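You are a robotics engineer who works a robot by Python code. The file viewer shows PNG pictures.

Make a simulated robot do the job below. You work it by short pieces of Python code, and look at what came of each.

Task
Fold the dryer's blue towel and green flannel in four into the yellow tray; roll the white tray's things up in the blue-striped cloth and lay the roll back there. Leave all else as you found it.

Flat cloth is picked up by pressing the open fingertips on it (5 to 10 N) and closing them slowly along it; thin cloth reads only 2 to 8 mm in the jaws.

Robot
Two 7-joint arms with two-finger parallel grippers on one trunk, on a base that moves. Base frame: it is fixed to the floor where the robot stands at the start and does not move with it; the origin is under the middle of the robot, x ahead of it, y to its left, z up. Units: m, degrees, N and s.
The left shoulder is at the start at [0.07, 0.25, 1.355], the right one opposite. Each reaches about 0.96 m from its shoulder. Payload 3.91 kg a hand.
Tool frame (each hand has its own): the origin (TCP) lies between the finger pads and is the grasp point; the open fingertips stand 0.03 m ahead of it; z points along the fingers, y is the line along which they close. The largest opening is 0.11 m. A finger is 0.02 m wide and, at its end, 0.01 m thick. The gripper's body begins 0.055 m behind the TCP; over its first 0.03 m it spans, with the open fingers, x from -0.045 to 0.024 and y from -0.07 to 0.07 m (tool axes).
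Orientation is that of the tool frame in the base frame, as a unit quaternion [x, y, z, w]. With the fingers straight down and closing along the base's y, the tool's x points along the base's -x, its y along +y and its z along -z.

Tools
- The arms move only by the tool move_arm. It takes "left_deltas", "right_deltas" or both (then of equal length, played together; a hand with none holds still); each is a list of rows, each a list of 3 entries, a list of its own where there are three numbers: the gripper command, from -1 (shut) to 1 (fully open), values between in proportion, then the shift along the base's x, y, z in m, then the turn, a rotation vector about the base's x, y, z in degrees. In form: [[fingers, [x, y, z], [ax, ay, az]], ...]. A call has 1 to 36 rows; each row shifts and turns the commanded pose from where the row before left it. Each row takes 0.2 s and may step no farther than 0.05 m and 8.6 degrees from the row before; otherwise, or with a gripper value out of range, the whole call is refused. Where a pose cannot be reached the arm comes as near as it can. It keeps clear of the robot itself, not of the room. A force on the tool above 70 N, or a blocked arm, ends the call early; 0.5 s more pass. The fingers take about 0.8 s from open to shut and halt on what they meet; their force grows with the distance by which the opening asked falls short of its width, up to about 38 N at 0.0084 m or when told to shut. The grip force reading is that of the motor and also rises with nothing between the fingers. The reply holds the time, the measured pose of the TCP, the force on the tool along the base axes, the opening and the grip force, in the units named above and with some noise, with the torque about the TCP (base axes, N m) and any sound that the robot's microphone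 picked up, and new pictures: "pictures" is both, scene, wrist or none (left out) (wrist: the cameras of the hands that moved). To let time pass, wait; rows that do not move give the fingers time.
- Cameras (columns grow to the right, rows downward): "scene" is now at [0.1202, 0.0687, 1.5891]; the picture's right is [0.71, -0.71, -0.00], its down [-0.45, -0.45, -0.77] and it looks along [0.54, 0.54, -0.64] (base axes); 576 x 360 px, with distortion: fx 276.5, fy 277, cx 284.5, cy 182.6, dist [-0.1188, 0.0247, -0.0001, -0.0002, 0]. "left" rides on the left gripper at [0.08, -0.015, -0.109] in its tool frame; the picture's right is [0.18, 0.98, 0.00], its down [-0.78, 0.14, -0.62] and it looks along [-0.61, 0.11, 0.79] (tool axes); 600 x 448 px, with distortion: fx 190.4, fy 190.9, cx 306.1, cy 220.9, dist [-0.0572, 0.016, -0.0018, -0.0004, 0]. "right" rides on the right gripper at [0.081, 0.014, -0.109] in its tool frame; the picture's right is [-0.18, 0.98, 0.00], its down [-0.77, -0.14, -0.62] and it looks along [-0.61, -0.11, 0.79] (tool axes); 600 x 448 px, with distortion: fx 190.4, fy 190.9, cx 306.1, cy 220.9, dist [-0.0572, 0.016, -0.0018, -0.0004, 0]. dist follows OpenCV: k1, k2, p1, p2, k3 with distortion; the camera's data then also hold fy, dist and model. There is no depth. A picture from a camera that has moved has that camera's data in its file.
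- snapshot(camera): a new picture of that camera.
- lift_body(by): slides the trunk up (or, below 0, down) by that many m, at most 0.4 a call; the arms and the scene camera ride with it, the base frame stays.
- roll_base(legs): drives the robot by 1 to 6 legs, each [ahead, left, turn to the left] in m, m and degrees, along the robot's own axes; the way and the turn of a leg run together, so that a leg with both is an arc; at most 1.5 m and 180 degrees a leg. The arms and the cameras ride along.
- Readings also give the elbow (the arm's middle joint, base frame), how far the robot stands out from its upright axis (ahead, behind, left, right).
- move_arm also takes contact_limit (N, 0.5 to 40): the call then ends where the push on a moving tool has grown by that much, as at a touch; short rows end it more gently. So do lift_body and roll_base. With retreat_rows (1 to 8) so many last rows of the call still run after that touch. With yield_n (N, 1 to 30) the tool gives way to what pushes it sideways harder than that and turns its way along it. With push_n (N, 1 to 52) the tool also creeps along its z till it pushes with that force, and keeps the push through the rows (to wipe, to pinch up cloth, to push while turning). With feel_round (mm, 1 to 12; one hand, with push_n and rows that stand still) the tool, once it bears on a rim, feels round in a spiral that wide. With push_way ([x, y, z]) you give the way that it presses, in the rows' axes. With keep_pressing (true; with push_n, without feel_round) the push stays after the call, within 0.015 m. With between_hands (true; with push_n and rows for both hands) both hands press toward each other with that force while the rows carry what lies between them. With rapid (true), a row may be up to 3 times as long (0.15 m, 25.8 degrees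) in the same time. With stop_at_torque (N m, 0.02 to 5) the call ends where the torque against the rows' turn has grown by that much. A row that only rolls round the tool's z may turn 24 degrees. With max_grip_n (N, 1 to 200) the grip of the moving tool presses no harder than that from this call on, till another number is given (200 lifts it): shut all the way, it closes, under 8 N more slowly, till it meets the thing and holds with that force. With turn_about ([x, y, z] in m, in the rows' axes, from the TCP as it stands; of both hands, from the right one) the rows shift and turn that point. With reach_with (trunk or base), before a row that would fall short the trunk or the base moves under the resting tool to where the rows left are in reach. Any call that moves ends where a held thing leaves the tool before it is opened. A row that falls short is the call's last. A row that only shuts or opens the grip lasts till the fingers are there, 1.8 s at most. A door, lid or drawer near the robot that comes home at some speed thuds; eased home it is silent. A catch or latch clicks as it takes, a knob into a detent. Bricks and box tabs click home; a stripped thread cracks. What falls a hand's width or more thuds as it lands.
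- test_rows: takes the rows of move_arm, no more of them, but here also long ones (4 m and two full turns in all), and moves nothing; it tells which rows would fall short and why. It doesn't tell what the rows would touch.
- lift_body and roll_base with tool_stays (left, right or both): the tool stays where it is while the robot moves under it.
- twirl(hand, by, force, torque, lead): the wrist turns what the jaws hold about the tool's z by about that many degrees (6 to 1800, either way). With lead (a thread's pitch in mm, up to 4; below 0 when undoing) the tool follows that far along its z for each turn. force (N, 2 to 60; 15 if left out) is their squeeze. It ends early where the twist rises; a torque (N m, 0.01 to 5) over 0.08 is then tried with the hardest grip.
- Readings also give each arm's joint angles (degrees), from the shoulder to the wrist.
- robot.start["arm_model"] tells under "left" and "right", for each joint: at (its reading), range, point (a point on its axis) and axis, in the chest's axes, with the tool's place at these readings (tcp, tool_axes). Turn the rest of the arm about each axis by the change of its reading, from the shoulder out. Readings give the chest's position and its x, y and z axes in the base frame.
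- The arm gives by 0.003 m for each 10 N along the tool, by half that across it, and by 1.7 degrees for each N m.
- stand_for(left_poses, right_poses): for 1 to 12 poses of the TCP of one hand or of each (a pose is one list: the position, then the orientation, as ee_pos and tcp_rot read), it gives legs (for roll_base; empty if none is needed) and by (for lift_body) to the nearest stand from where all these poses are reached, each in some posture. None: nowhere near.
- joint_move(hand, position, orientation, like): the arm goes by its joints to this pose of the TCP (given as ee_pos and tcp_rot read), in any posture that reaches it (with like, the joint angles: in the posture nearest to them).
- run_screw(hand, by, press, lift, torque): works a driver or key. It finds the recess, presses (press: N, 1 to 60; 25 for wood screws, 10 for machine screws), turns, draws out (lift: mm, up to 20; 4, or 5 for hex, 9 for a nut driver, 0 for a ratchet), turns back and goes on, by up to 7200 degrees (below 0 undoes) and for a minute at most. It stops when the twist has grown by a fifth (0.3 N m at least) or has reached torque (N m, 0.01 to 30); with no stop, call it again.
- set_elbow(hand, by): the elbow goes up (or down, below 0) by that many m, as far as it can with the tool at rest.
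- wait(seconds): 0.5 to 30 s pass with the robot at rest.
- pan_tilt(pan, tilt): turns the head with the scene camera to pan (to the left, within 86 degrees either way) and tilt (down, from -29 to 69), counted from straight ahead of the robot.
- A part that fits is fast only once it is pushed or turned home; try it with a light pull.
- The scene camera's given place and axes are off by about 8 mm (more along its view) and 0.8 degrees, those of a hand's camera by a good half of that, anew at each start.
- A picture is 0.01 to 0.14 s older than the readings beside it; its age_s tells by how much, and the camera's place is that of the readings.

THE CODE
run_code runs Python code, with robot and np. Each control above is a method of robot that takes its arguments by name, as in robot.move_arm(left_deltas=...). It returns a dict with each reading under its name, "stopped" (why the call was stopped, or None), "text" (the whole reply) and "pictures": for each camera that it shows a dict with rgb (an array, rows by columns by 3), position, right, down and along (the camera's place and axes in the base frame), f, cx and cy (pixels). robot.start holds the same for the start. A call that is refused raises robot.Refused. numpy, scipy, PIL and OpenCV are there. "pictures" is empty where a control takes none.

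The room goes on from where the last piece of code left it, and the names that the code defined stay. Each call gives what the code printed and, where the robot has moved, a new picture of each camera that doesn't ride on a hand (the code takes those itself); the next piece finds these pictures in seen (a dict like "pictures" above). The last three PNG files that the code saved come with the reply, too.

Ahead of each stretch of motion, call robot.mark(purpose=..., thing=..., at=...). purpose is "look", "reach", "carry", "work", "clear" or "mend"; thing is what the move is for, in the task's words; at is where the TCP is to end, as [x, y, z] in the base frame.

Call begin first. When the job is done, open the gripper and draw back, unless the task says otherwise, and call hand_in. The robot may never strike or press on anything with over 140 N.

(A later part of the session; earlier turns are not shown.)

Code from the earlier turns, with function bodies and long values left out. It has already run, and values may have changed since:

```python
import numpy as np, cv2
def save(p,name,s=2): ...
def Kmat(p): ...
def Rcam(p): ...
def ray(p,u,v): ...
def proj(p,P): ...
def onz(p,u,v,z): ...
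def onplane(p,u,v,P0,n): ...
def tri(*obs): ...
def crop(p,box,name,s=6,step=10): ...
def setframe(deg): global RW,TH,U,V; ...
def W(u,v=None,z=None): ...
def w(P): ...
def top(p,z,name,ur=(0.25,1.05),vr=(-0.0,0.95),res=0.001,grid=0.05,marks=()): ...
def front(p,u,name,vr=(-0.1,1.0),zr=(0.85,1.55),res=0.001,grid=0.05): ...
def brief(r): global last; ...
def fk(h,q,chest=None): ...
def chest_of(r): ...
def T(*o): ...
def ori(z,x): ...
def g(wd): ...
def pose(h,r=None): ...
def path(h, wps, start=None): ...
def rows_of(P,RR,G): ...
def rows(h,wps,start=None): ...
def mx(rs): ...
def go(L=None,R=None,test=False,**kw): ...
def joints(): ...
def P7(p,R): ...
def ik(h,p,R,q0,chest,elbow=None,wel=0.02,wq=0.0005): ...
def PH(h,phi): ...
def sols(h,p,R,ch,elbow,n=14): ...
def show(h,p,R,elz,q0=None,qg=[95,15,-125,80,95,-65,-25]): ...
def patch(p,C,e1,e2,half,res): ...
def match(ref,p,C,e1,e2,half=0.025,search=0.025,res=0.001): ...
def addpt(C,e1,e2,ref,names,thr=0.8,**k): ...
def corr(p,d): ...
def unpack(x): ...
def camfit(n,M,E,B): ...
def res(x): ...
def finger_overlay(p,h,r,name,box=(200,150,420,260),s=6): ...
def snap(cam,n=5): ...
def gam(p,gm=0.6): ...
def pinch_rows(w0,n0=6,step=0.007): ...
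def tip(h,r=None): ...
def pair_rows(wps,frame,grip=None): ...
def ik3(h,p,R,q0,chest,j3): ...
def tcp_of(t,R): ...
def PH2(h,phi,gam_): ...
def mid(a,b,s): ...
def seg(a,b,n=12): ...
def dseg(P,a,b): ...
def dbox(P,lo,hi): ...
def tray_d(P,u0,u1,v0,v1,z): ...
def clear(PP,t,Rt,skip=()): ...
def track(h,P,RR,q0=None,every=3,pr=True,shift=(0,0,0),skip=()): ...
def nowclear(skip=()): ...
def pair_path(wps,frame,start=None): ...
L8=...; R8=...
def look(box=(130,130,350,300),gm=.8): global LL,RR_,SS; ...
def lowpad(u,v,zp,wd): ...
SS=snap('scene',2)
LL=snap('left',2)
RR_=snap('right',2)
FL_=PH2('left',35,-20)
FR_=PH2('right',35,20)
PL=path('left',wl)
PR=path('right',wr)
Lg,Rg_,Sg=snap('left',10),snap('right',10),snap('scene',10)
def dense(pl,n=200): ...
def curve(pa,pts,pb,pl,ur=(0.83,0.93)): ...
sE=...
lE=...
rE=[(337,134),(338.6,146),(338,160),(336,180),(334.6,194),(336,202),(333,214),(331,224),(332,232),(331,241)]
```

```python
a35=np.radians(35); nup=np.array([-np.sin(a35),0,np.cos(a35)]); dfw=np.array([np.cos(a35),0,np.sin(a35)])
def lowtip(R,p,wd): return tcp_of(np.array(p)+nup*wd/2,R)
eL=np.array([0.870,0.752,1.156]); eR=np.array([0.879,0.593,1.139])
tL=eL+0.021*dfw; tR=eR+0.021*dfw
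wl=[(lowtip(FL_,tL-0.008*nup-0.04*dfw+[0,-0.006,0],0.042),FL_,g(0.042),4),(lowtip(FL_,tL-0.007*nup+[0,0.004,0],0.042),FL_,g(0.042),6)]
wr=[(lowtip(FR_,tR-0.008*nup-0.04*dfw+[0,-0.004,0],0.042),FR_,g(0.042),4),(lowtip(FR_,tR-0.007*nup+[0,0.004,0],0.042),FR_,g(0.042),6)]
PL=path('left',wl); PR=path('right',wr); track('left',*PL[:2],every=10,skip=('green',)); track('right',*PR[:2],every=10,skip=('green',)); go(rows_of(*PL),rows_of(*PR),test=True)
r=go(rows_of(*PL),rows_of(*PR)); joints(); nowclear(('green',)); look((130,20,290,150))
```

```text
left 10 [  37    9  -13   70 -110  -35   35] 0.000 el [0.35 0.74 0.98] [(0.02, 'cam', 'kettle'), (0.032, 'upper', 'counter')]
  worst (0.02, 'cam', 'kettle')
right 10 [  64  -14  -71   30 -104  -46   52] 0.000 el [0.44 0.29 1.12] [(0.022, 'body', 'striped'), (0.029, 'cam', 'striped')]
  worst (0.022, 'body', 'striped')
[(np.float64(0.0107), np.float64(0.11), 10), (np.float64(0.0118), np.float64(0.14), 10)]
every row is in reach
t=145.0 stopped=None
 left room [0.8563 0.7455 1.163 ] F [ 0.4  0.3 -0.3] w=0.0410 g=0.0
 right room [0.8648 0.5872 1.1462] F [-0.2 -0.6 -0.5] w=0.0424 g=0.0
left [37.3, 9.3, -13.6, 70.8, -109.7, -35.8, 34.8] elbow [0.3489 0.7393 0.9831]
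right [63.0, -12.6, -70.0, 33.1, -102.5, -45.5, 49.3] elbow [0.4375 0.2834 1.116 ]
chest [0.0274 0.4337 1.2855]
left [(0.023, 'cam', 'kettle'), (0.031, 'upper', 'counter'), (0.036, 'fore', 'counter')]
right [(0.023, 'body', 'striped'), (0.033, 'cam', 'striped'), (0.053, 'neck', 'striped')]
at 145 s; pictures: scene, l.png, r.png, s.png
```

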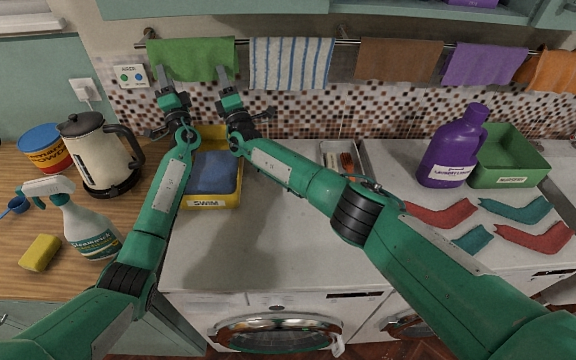

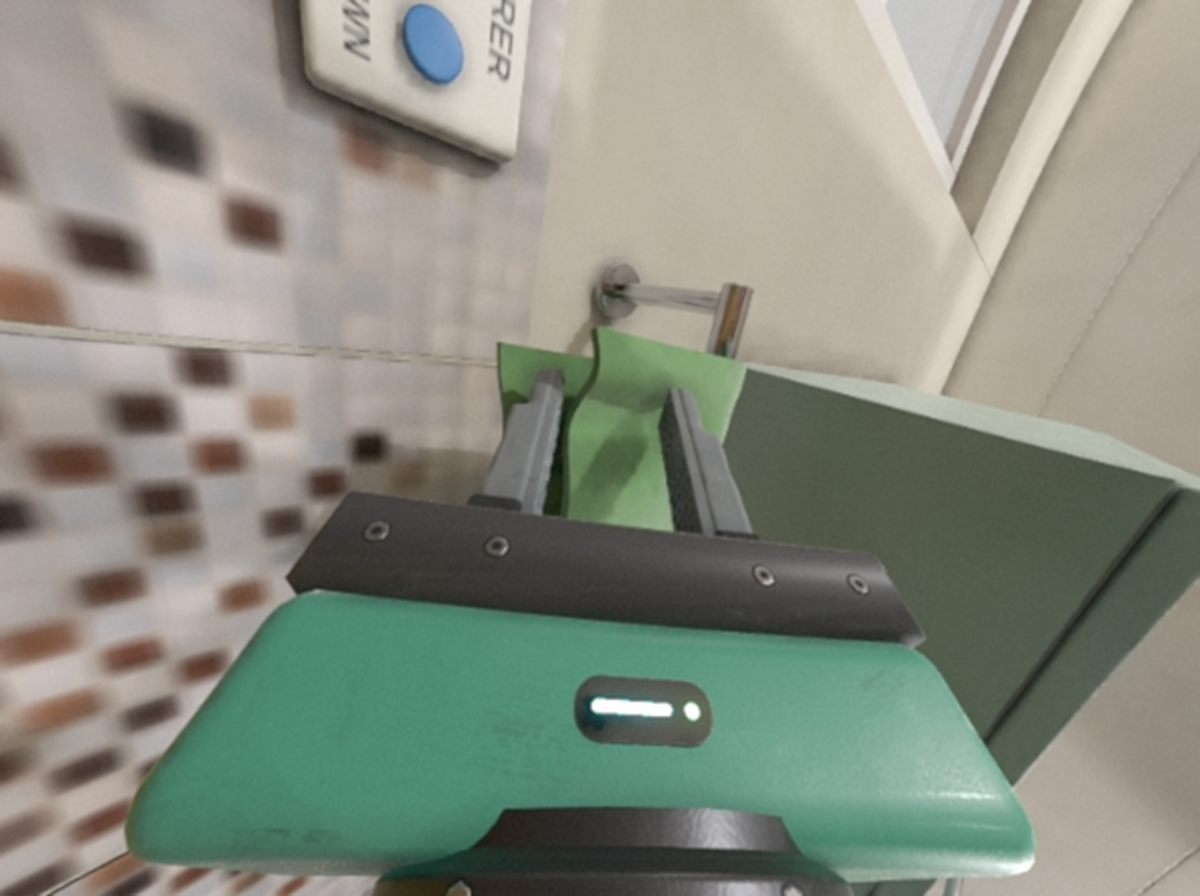

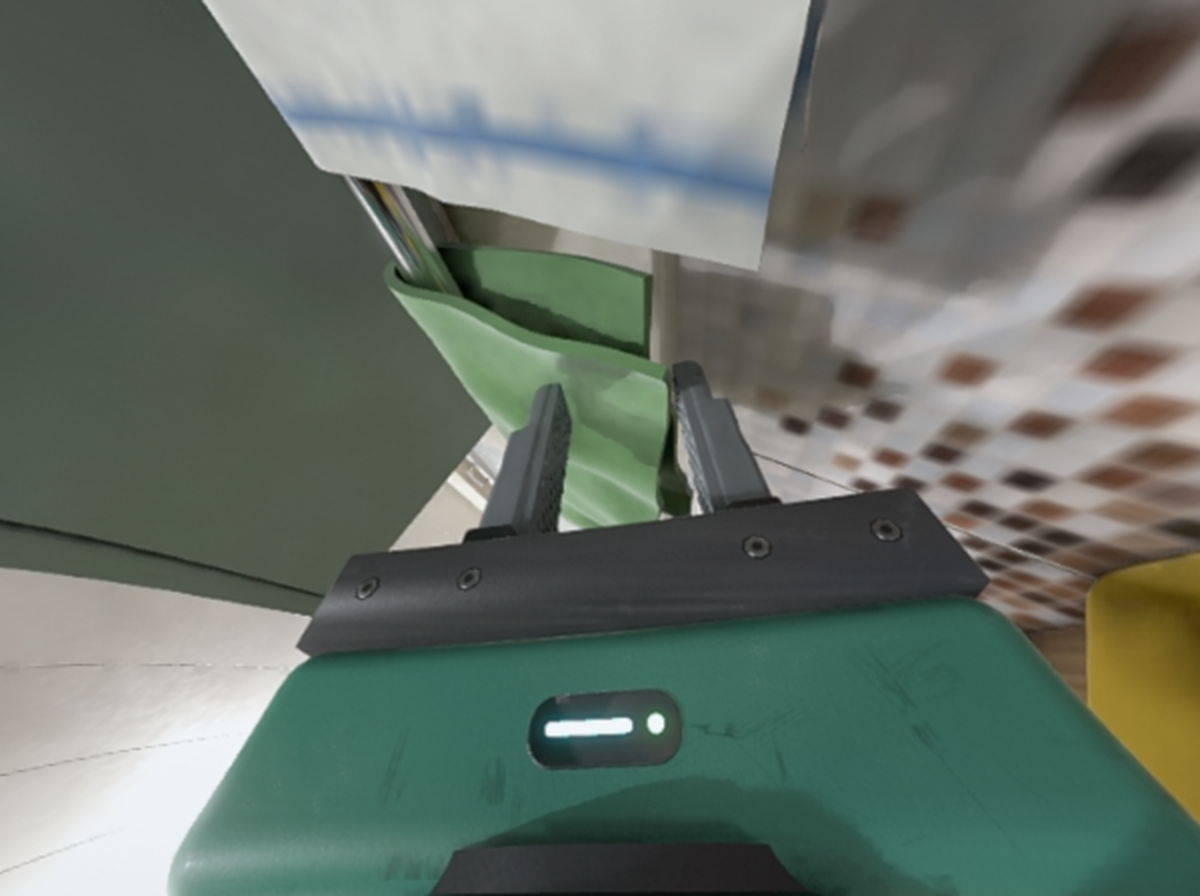

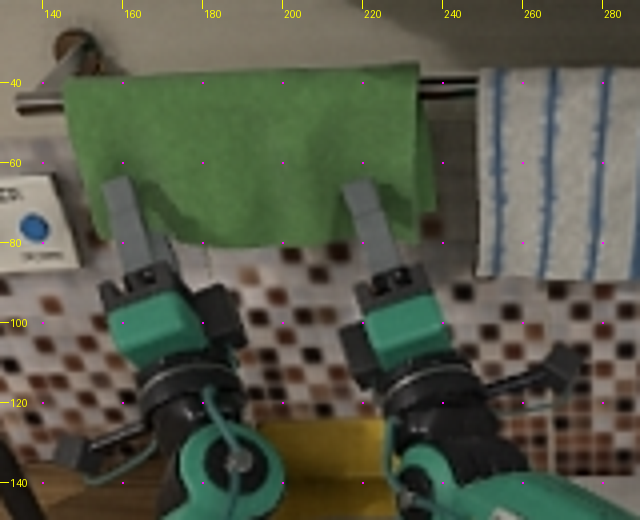

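```python
Lh,Rh,Sh=snap('left',8),snap('right',8),snap('scene',8)
crop(gam(Sh,.8),(140,55,250,100),'s.png',10,5); crop(gam(Lh,.7),(240,150,360,270),'l.png',7); crop(gam(Rh,.7),(250,120,390,270),'r.png',6)
print('BR',T((Sh,234,80),(Rh,334,186)),'BL',T((Sh,154.5,79.5),(Lh,298,164)))
def totool(h,P):
    p,R=pose(h); return R.inv().apply(W(np.array(P)-p))
print(totool('right',T((Sh,234,80),(Rh,334,186))[0]),totool('left',T((Sh,154.5,79.5),(Lh,298,164))[0]))
```

```text
BR (array([0.8827, 0.5637, 1.1371]), [0.0052, 0.0052]) BL (array([0.8684, 0.7807, 1.1566]), [0.0016, 0.0016])
[0.0254 0.0177 0.001 ] [ 0.031  -0.0122  0.0179]
at 145 s; pictures: s.png, l.png, r.png
```

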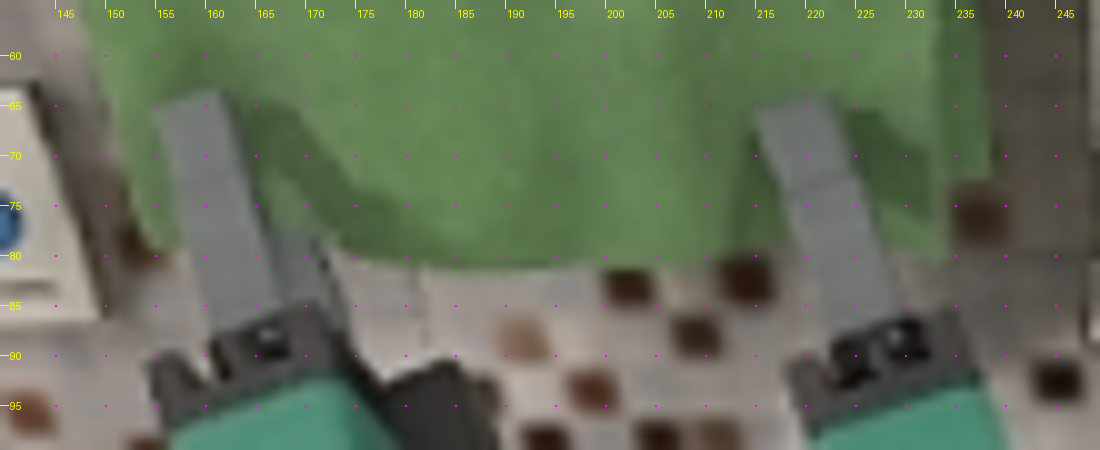

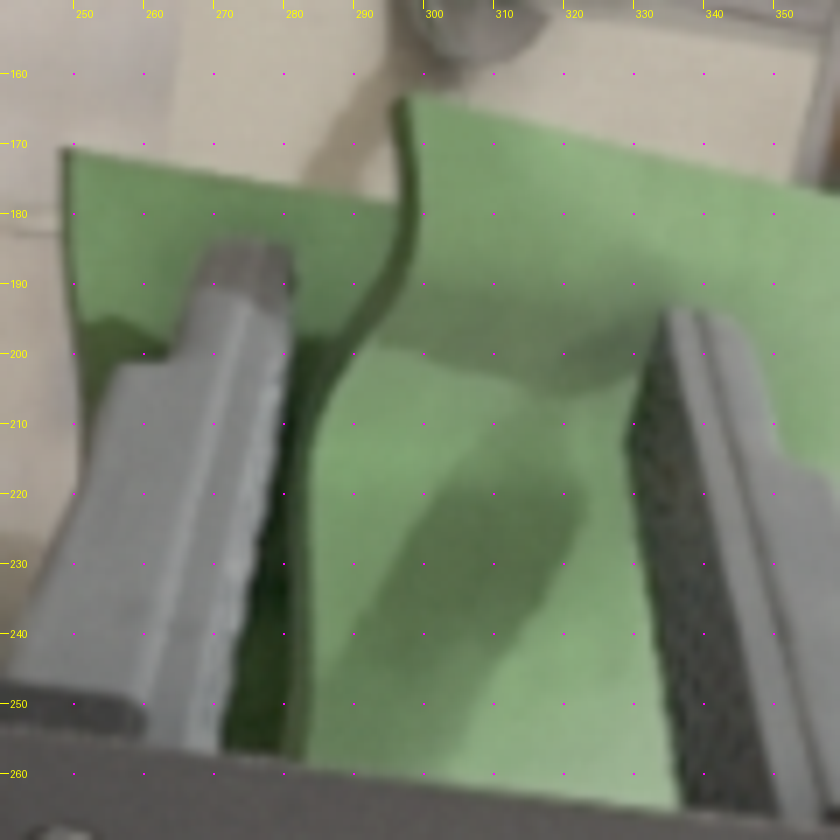

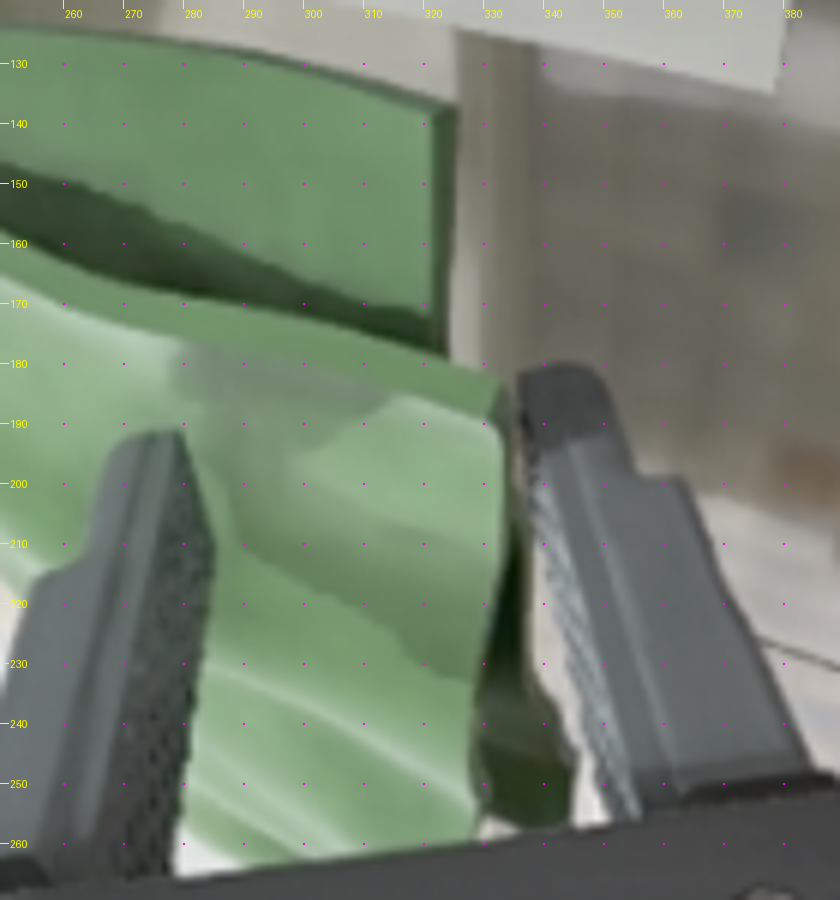

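```python
wl=[(lowtip(FL_,tL-0.007*nup+0.008*dfw+[0,0.004,0],0.055),FL_,g(0.055),3),(lowtip(FL_,tL+0.002*nup+0.008*dfw+[0,0.004,0],0.045),FL_,g(0.045),3),(lowtip(FL_,tL+0.006*nup+0.008*dfw+[0,0.004,0],0.012),FL_,g(0.012),4),(lowtip(FL_,tL+0.008*nup+0.008*dfw+[0,0.004,0],0.003),FL_,-1,1),(None,None,-1,1)]
wr=[(lowtip(FR_,tR-0.007*nup+0.003*dfw+[0,0.002,0],0.058),FR_,g(0.058),3),(lowtip(FR_,tR+0.002*nup+0.003*dfw+[0,0.002,0],0.048),FR_,g(0.048),3),(lowtip(FR_,tR+0.006*nup+0.003*dfw+[0,0.002,0],0.012),FR_,g(0.012),4),(lowtip(FR_,tR+0.008*nup+0.003*dfw+[0,0.002,0],0.003),FR_,-1,1),(None,None,-1,1)]
Lr,Rr=rows('left',wl),rows('right',wr); go(Lr,Rr,test=True)
r=go(Lr,Rr); look((130,20,290,150))
```

```text
[(np.float64(0.0046), np.float64(0.14), 12), (np.float64(0.0046), np.float64(0.11), 12)]
every row is in reach
t=149.2 stopped=None
 left room [0.8657 0.7455 1.1642] F [0.5 0.4 0.1] w=0.0084 g=37.8
 right room [0.8686 0.5855 1.1484] F [-2.7 -0.6  7.8] w=0.0046 g=37.5
at 149 s; pictures: scene, l.png, r.png, s.png
```

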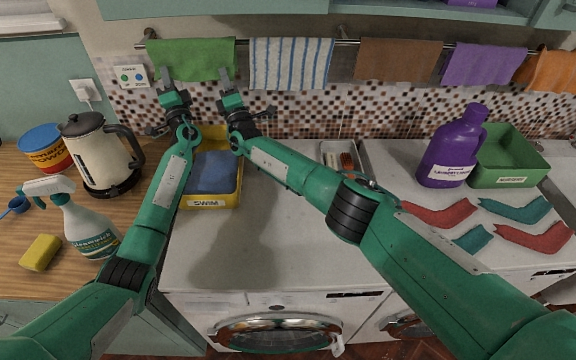

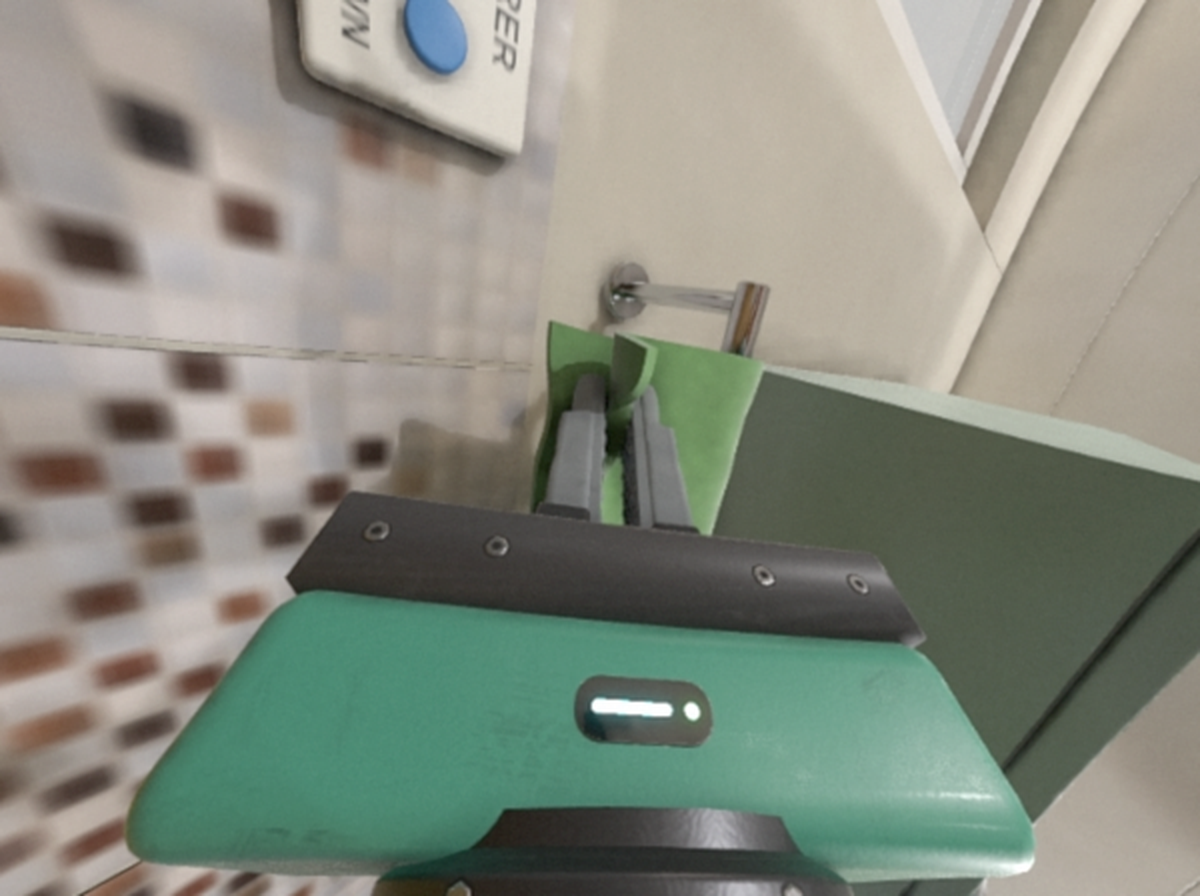

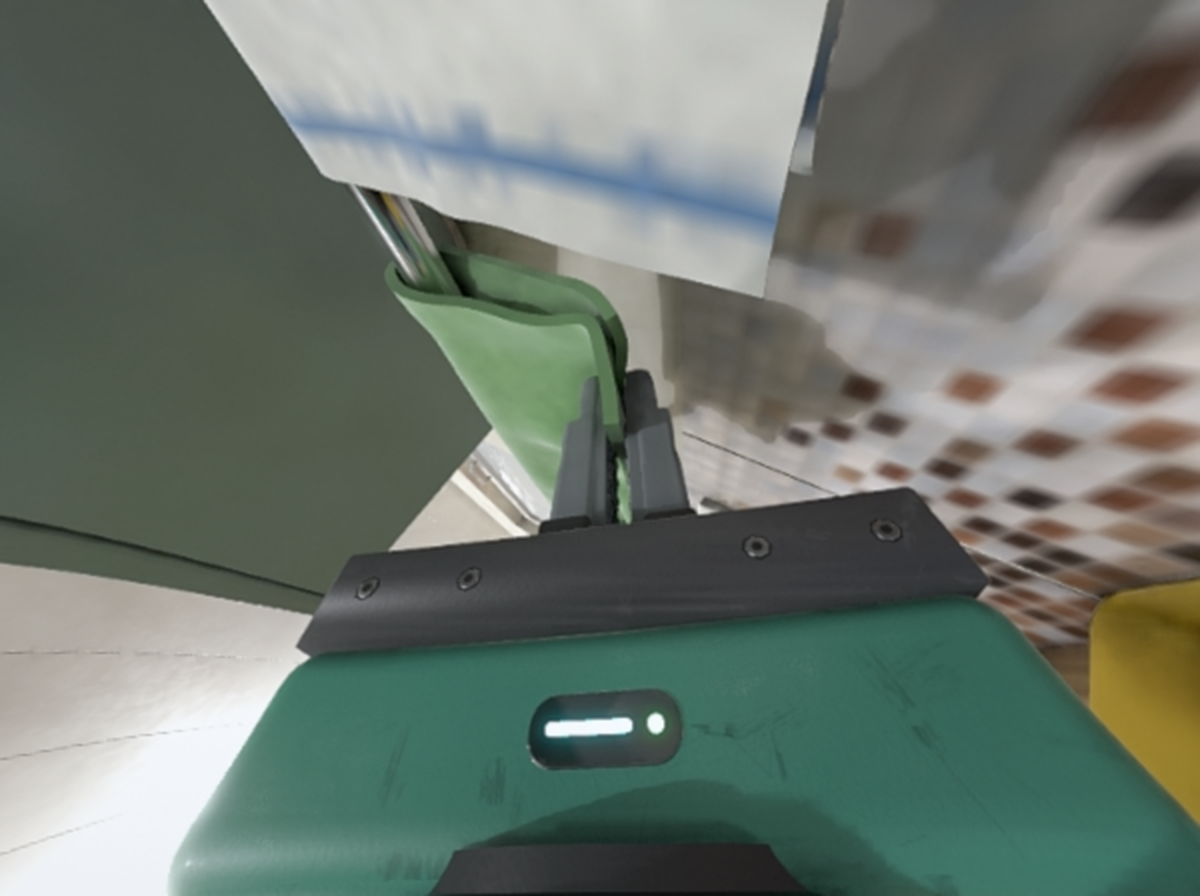

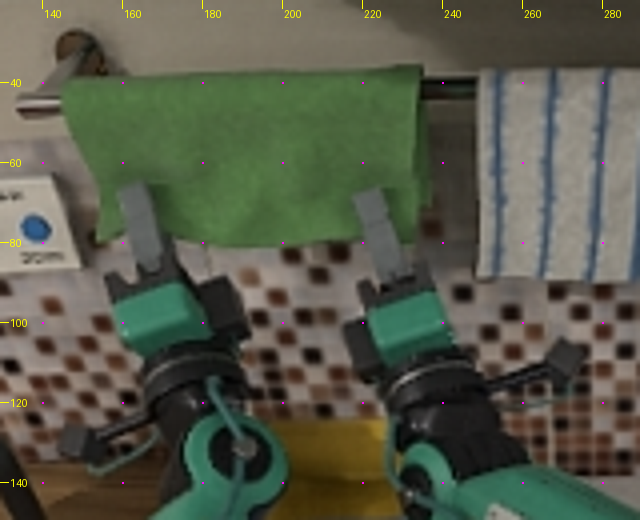

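```python
robot.mark(purpose='mend',thing='green flannel',at=list(W(0.855,0.585,1.145)))
wr=[(lowtip(FR_,(0.893,0.595,1.152),0.03),FR_,g(0.03),3),(lowtip(FR_,(0.880,0.595,1.142),0.04),FR_,g(0.04),4)]
r=go(None,rows('right',wr)); look((130,20,290,150)); crop(gam(RR_,.7),(250,120,390,270),'r.png',6); crop(gam(LL,.7),(240,150,360,270),'l.png',7)
```

```text
t=151.2 stopped=None
 left room [0.866  0.7458 1.1637] F [ 0.6  0.3 -0.1] w=0.0084 g=37.1
 right room [0.8462 0.5844 1.1382] F [-0.5 -0.3 -0.2] w=0.0408 g=0.0
at 151 s; pictures: scene, s.png, r.png, l.png
```

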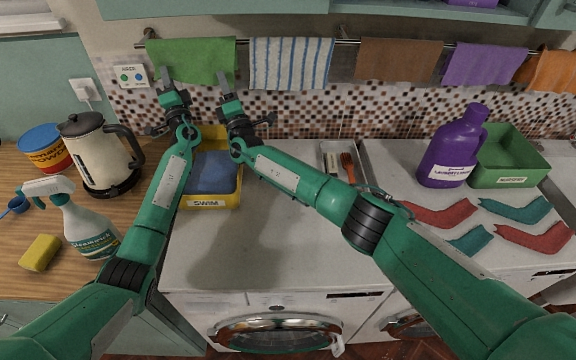

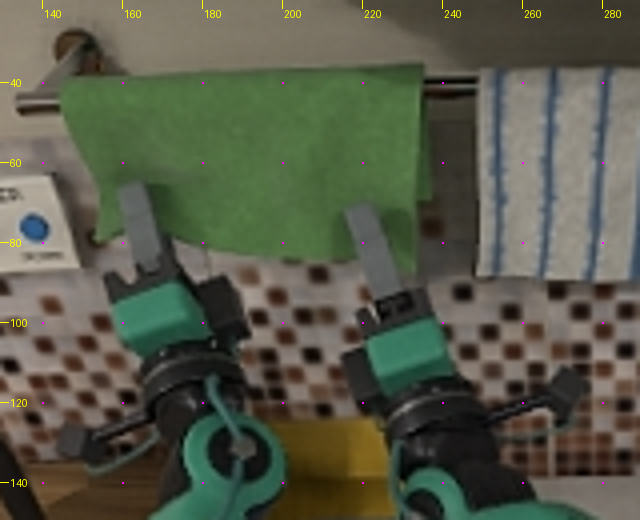

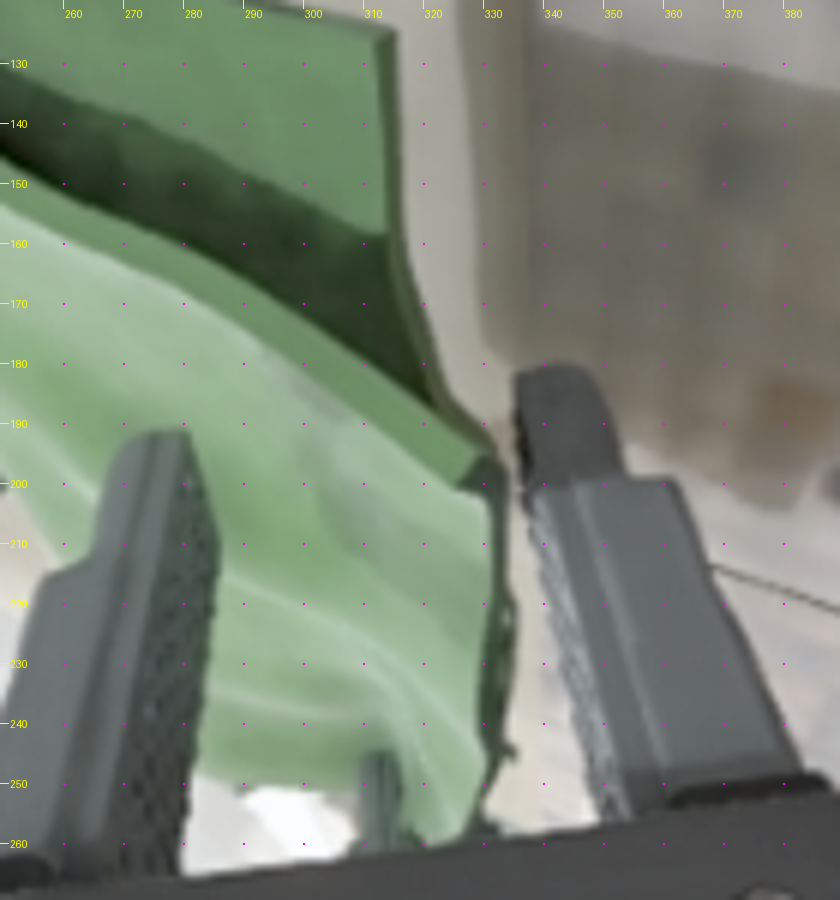

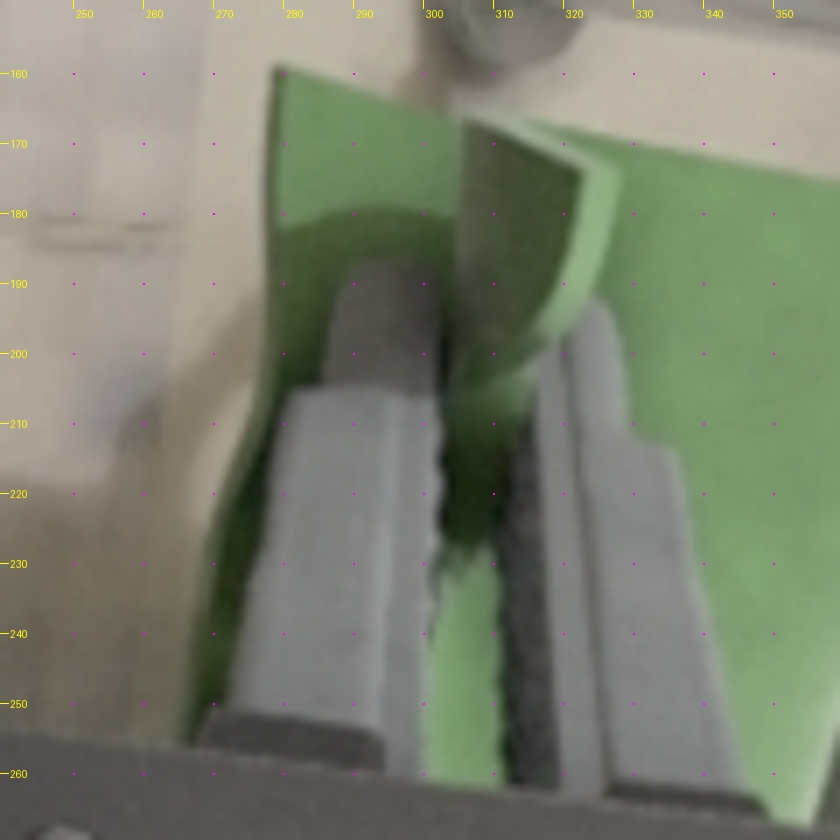

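```python
wr=[(lowtip(FR_,(0.879,0.595,1.146),0.012),FR_,g(0.012),4),(lowtip(FR_,(0.879,0.595,1.147),0.002),FR_,-1,1),(None,None,-1,1)]
r=go(None,rows('right',wr))
lt=tip('left')-nup*0.004; print(lt)
if r['right_grip_width']>0.001 and abs(r['right_wrist_force'][2])<3:
    wl=[(lowtip(FL_,lt+[0,0,-0.002],0.03),FL_,g(0.03),3),(lowtip(FL_,lt+[-0.014,0,-0.012],0.036),FL_,g(0.036),4)]
    r=go(rows('left',wl),None)
look((130,20,290,150)); crop(gam(RR_,.7),(250,120,390,270),'r.png',6); crop(gam(LL,.7),(240,150,360,270),'l.png',7)
```

```text
t=152.6 stopped=None
 left room [0.8661 0.7457 1.1637] F [0.5 0.4 0. ] w=0.0084 g=36.9
 right room [0.8559 0.5841 1.1322] F [-0.4 -0.5 -0.2] w=0.0038 g=9.2
[0.8915 0.7559 1.1766]
t=154.4 stopped=None
 left room [0.8441 0.746  1.1643] F [0.4 0.3 0.1] w=0.0346 g=0.0
 right room [0.8556 0.584  1.132 ] F [-0.6 -0.4 -0.1] w=0.0038 g=9.0
at 154 s; pictures: scene, s.png, r.png, l.png
```

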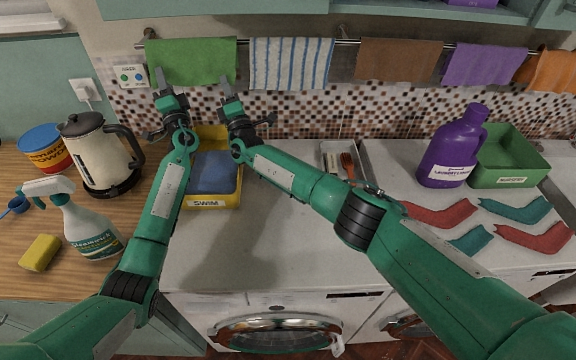

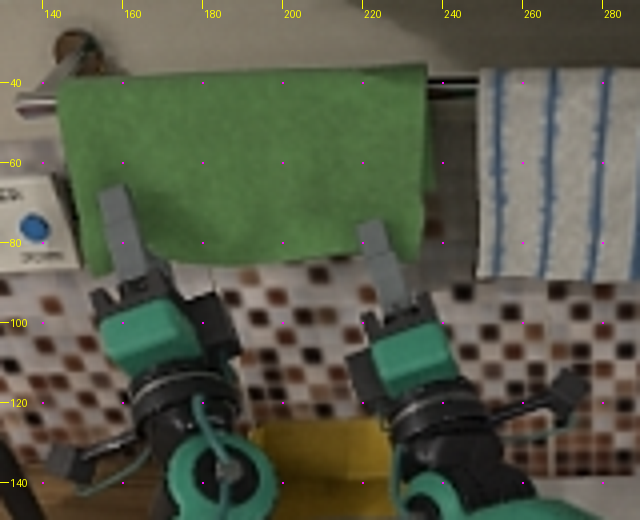

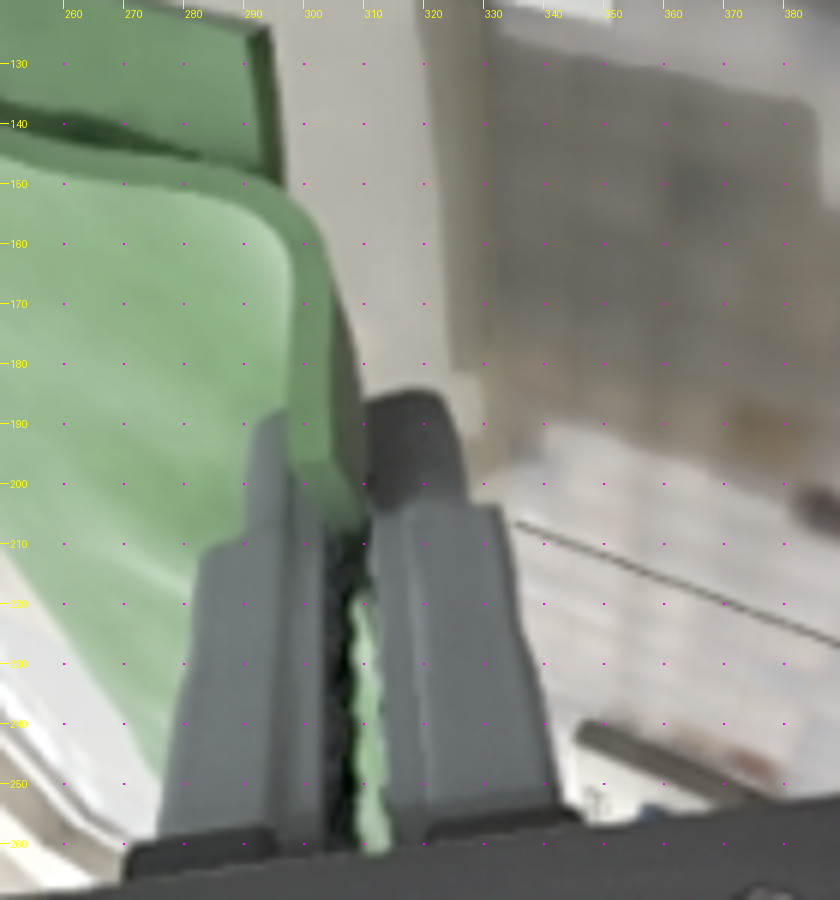

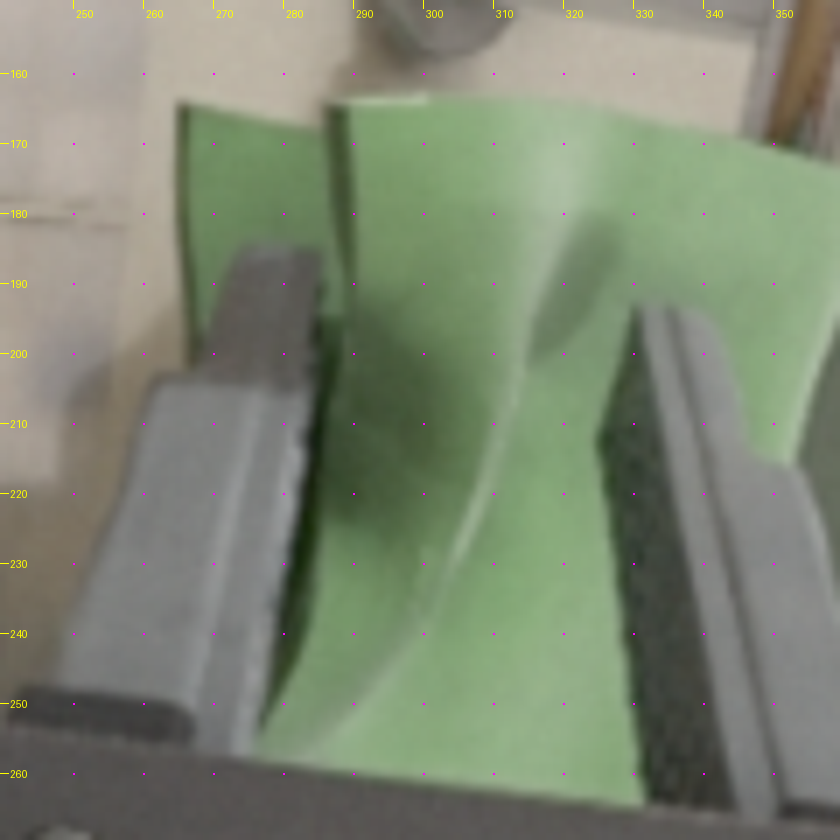

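```python
P_,e=T((SS,152.5,88),(LL,287,164.5)); print('BL',P_,e,totool('left',P_), 'lower tip',tip('left')-nup*0.0173)
crop(gam(SS,.8),(140,55,250,100),'s.png',10,5); save(gam(RR_,.8),'r.png')
```

```text
BL [0.8457 0.7815 1.143 ] [0.0001, 0.0001] [ 0.0371 -0.0183  0.0019] lower tip [0.8773 0.7562 1.1662]
at 154 s; pictures: s.png, r.png
```

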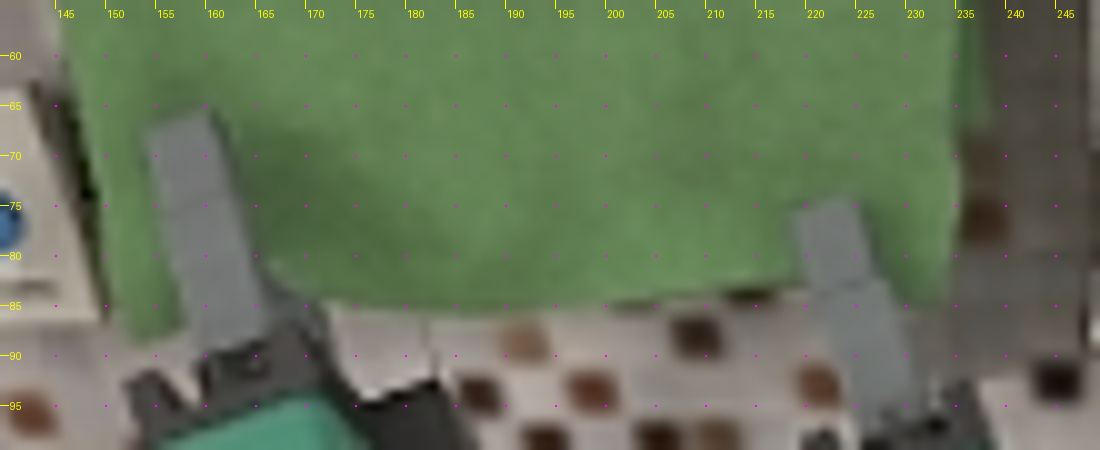

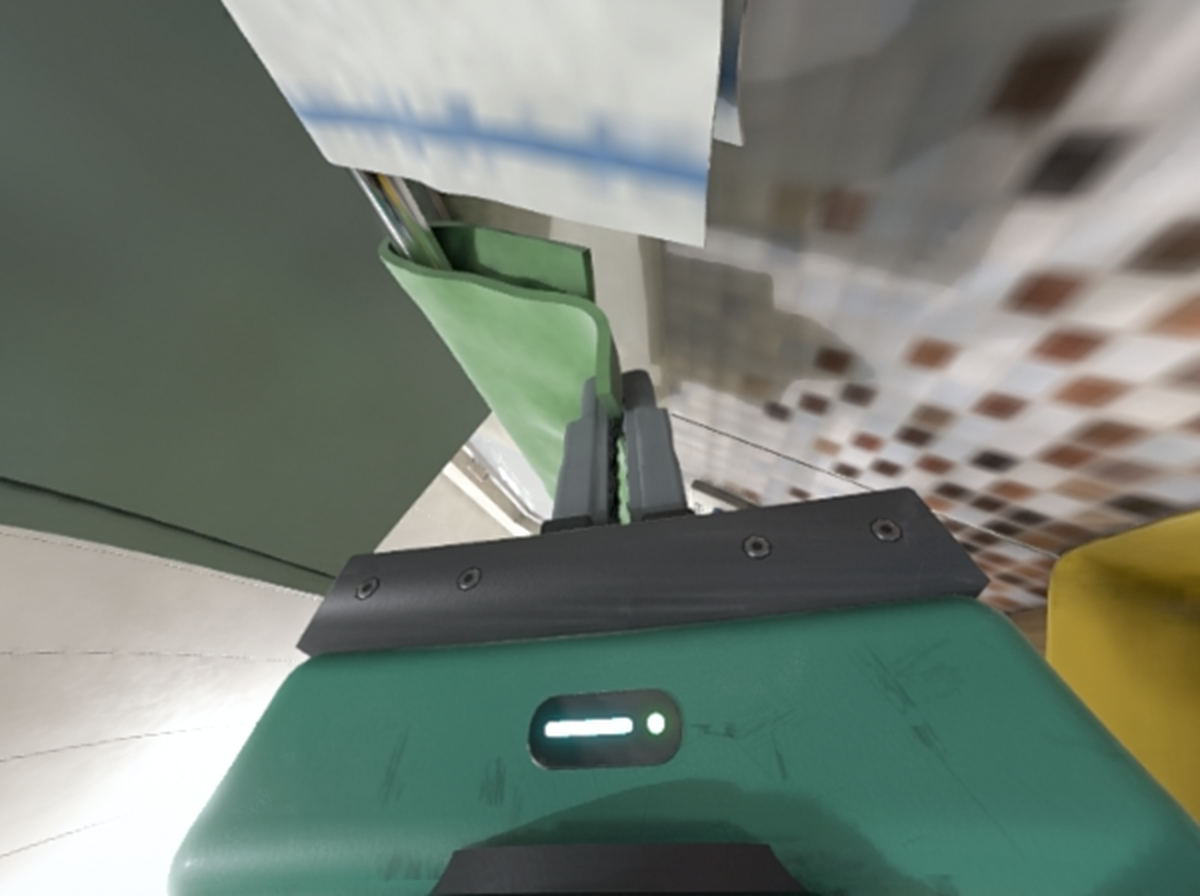

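```python
wl=[(lowtip(FL_,(0.871,0.756,1.155),0.036),FL_,g(0.036),3),(lowtip(FL_,(0.871,0.756,1.155),0.012),FL_,g(0.012),4),(lowtip(FL_,(0.871,0.756,1.156),0.002),FL_,-1,1),(None,None,-1,1)]
r=go(rows('left',wl),None); look((130,20,290,150)); crop(gam(LL,.7),(240,150,360,270),'l.png',7); print(tip('left'),tip('right'))
```

```text
t=157.0 stopped=None
 left room [0.8466 0.7457 1.1402] F [0.6 0.1 0. ] w=0.0041 g=4.8
 right room [0.8558 0.5839 1.1318] F [-0.5 -0.6  0. ] w=0.0038 g=8.7
[0.8696 0.756  1.1565] [0.8789 0.5941 1.148 ]
at 157 s; pictures: scene, r.png, s.png, l.png
```

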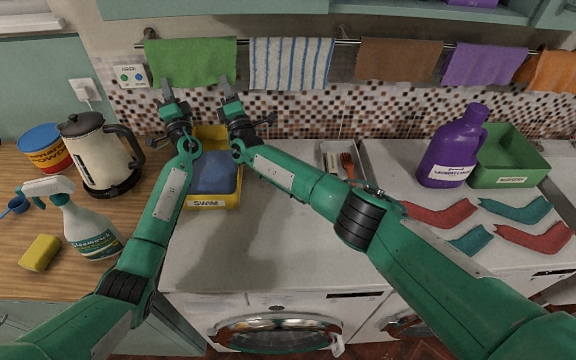

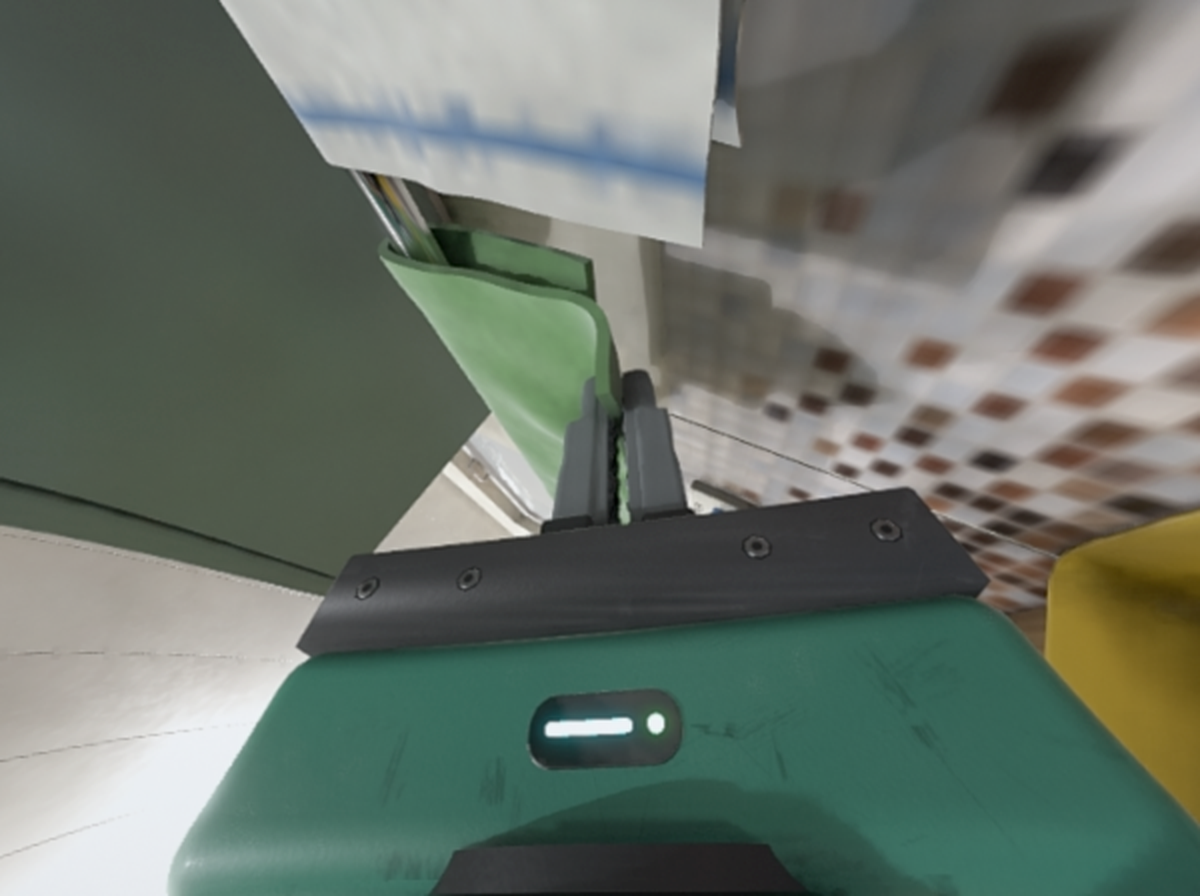

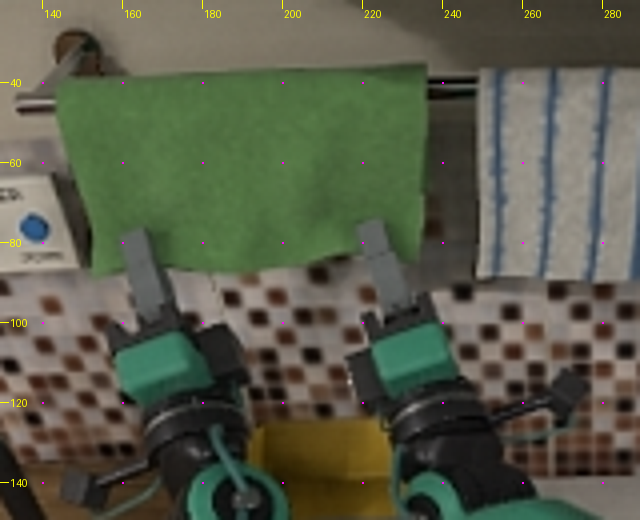

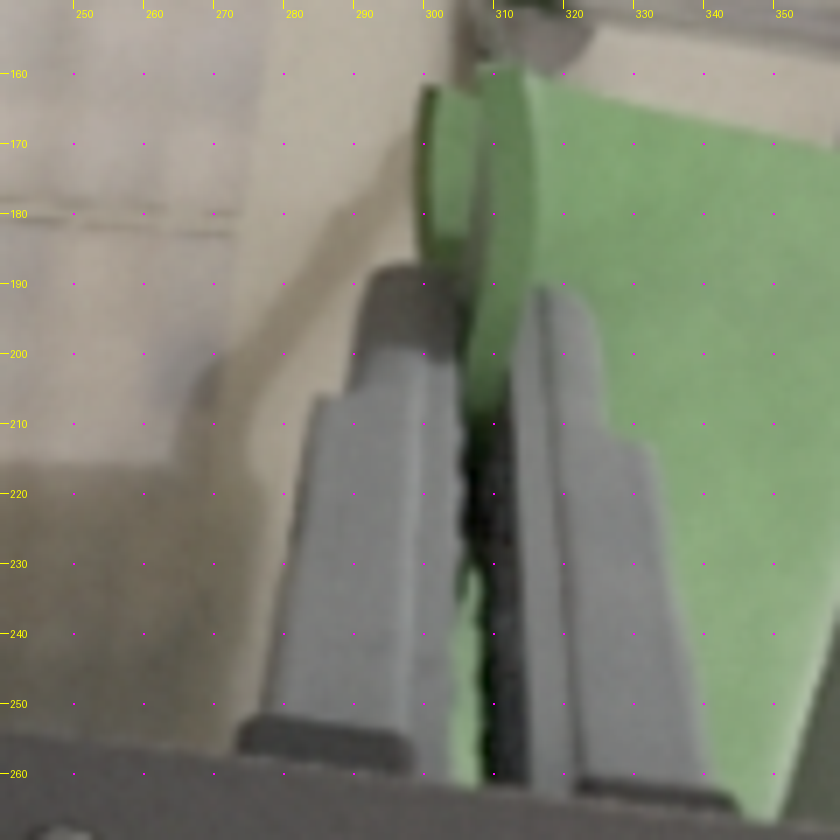

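```python
tl,tr=tip('left'),tip('right'); c=(tl+tr)/2; hs=np.linalg.norm(tl-tr)/2; print(c,hs)
FR={'left':np.zeros(3),'right':np.zeros(3),'toe':(-20,20),'cur':[c[0],c[1],c[2],3.2,35,hs]}
wP=[((0.80,0.675,1.15),0,25,hs,6),((0.66,0.672,1.17),0,5,hs,9)]
wQ=[((0.56,0.55,1.15),0,-15,hs,6),((0.49,0.42,1.10),0,-30,hs,6)]
wR=[((0.53,0.42,1.065),0,-35,hs,3),((0.665,0.42,0.965),0,-45,hs,8),((0.60,0.42,0.925),0,-42,hs,5),((0.535,0.42,0.875),0,-38,hs,6)]
oP,_=pair_path(wP+wQ,FR)
F2=dict(FR); F2['cur']=list(_); oR,_=pair_path(wR,F2,start=1)
for h in('left','right'):
    o=track(h,*oP[h],every=6,skip=('green',)); track(h,*oR[h],q0=o[-1][0],every=6,skip=('green',))
Lr,Rr,end=pair_rows(wP+wQ,FR); go(Lr,Rr,test=True)
```

```text
[0.8743 0.6751 1.1523] 0.08115364129832314
left 6 [ 23   2  -1  92 -89 -22   0] 0.000 el [0.27 0.69 0.92] [(0.057, 'fore', 'counter'), (0.061, 'fore', 'dryer')]
left 12 [ 14  13  -9 116 -45 -43 -39] 0.000 el [0.21 0.77 0.91] [(0.034, 'cam', 'spray'), (0.061, 'fore', 'counter')]
left 18 [ 12  14 -16 136 -33 -73 -58] 0.000 el [0.19 0.77 0.91] [(0.087, 'cam', 'spray'), (0.106, 'fore', 'counter')]
left 24 [ 12  -4 -39 139 -53 -99 -70] 0.000 el [0.19 0.64 0.9 ] [(0.152, 'upper', 'dryer'), (0.155, 'fore', 'dryer')]
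left 27 [  10  -10  -48  133  -60 -105  -69] 0.000 el [0.17 0.59 0.9 ] [(0.173, 'upper', 'dryer'), (0.175, 'fore', 'dryer')]
  worst (0.028, 'cam', 'kettle')
left 6 [ 14 -12 -35 117 -46 -99 -67] 0.000 el [0.21 0.59 0.91] [(0.131, 'fore', 'dryer'), (0.142, 'upper', 'dryer')]
left 12 [ 19 -11 -28 101 -40 -91 -63] 0.000 el [0.23 0.59 0.92] [(0.095, 'fore', 'dryer'), (0.102, 'body', 'dryer')]
left 18 [  5  -7 -35 109 -47 -86 -55] 0.000 el [0.14 0.62 0.89] [(0.048, 'body', 'dryer'), (0.106, 'neck', 'dryer')]
left 22 [ -2  -3 -39 111 -51 -82 -48] 0.000 el [0.1  0.64 0.89] [(0.01, 'body', 'dryer'), (0.067, 'neck', 'dryer')]
  worst (0.01, 'body', 'dryer')
right 6 [ 48  -4 -60  68 -81 -36  11] 0.000 el [0.39 0.22 1.03] [(0.105, 'body', 'yellow'), (0.105, 'fore', 'yellow')]
right 12 [ 42   0 -60  93 -47 -47 -23] 0.000 el [0.37 0.2  1.  ] [(0.082, 'upper', 'dryer'), (0.087, 'fore', 'dryer')]
right 18 [ 38   4 -60 117 -25 -70 -39] 0.000 el [0.34 0.17 0.97] [(0.071, 'upper', 'dryer'), (0.076, 'fore', 'dryer')]
right 24 [ 29  19 -50 142  -4 -88 -43] 0.000 el [0.29 0.06 0.96] [(0.092, 'upper', 'dryer'), (0.097, 'fore', 'dryer')]
right 27 [ 23  27 -41 144   8 -85 -44] 0.028 el [0.24 0.01 0.96] [(0.13, 'upper', 'dryer'), (0.135, 'fore', 'dryer')]
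  worst (0.043, 'body', 'striped')
right 6 [ 24  28 -37 128  19 -77 -47] 0.000 el [0.25 0.   0.96] [(0.125, 'upper', 'dryer'), (0.13, 'fore', 'dryer')]
right 12 [ 27  25 -38 111  23 -68 -52] 0.000 el [0.27 0.02 0.96] [(0.089, 'body', 'white'), (0.107, 'body', 'dryer')]
right 18 [ 12  28 -39 121  10 -61 -48] 0.000 el [0.18 0.   0.94] [(0.052, 'body', 'dryer'), (0.094, 'cam', 'dryer')]
right 22 [  4  29 -40 122   1 -54 -46] 0.000 el [ 0.13 -0.    0.93] [(0.014, 'body', 'dryer'), (0.056, 'cam', 'dryer')]
  worst (0.014, 'body', 'dryer')
[(np.float64(0.0314), np.float64(3.59), 27), (np.float64(0.0314), np.float64(3.59), 27)]
right hand would fall short: row 25, 26, 27 (row 25: joint 4 at its end (1 is at the shoulder); short by 0.005 m and 0.0 degrees; the last pose is in reach with the trunk moved by 0.1 m; with reach_with the robot looks for a place from which the rows are in reach)
at 157 s; pictures: scene
```

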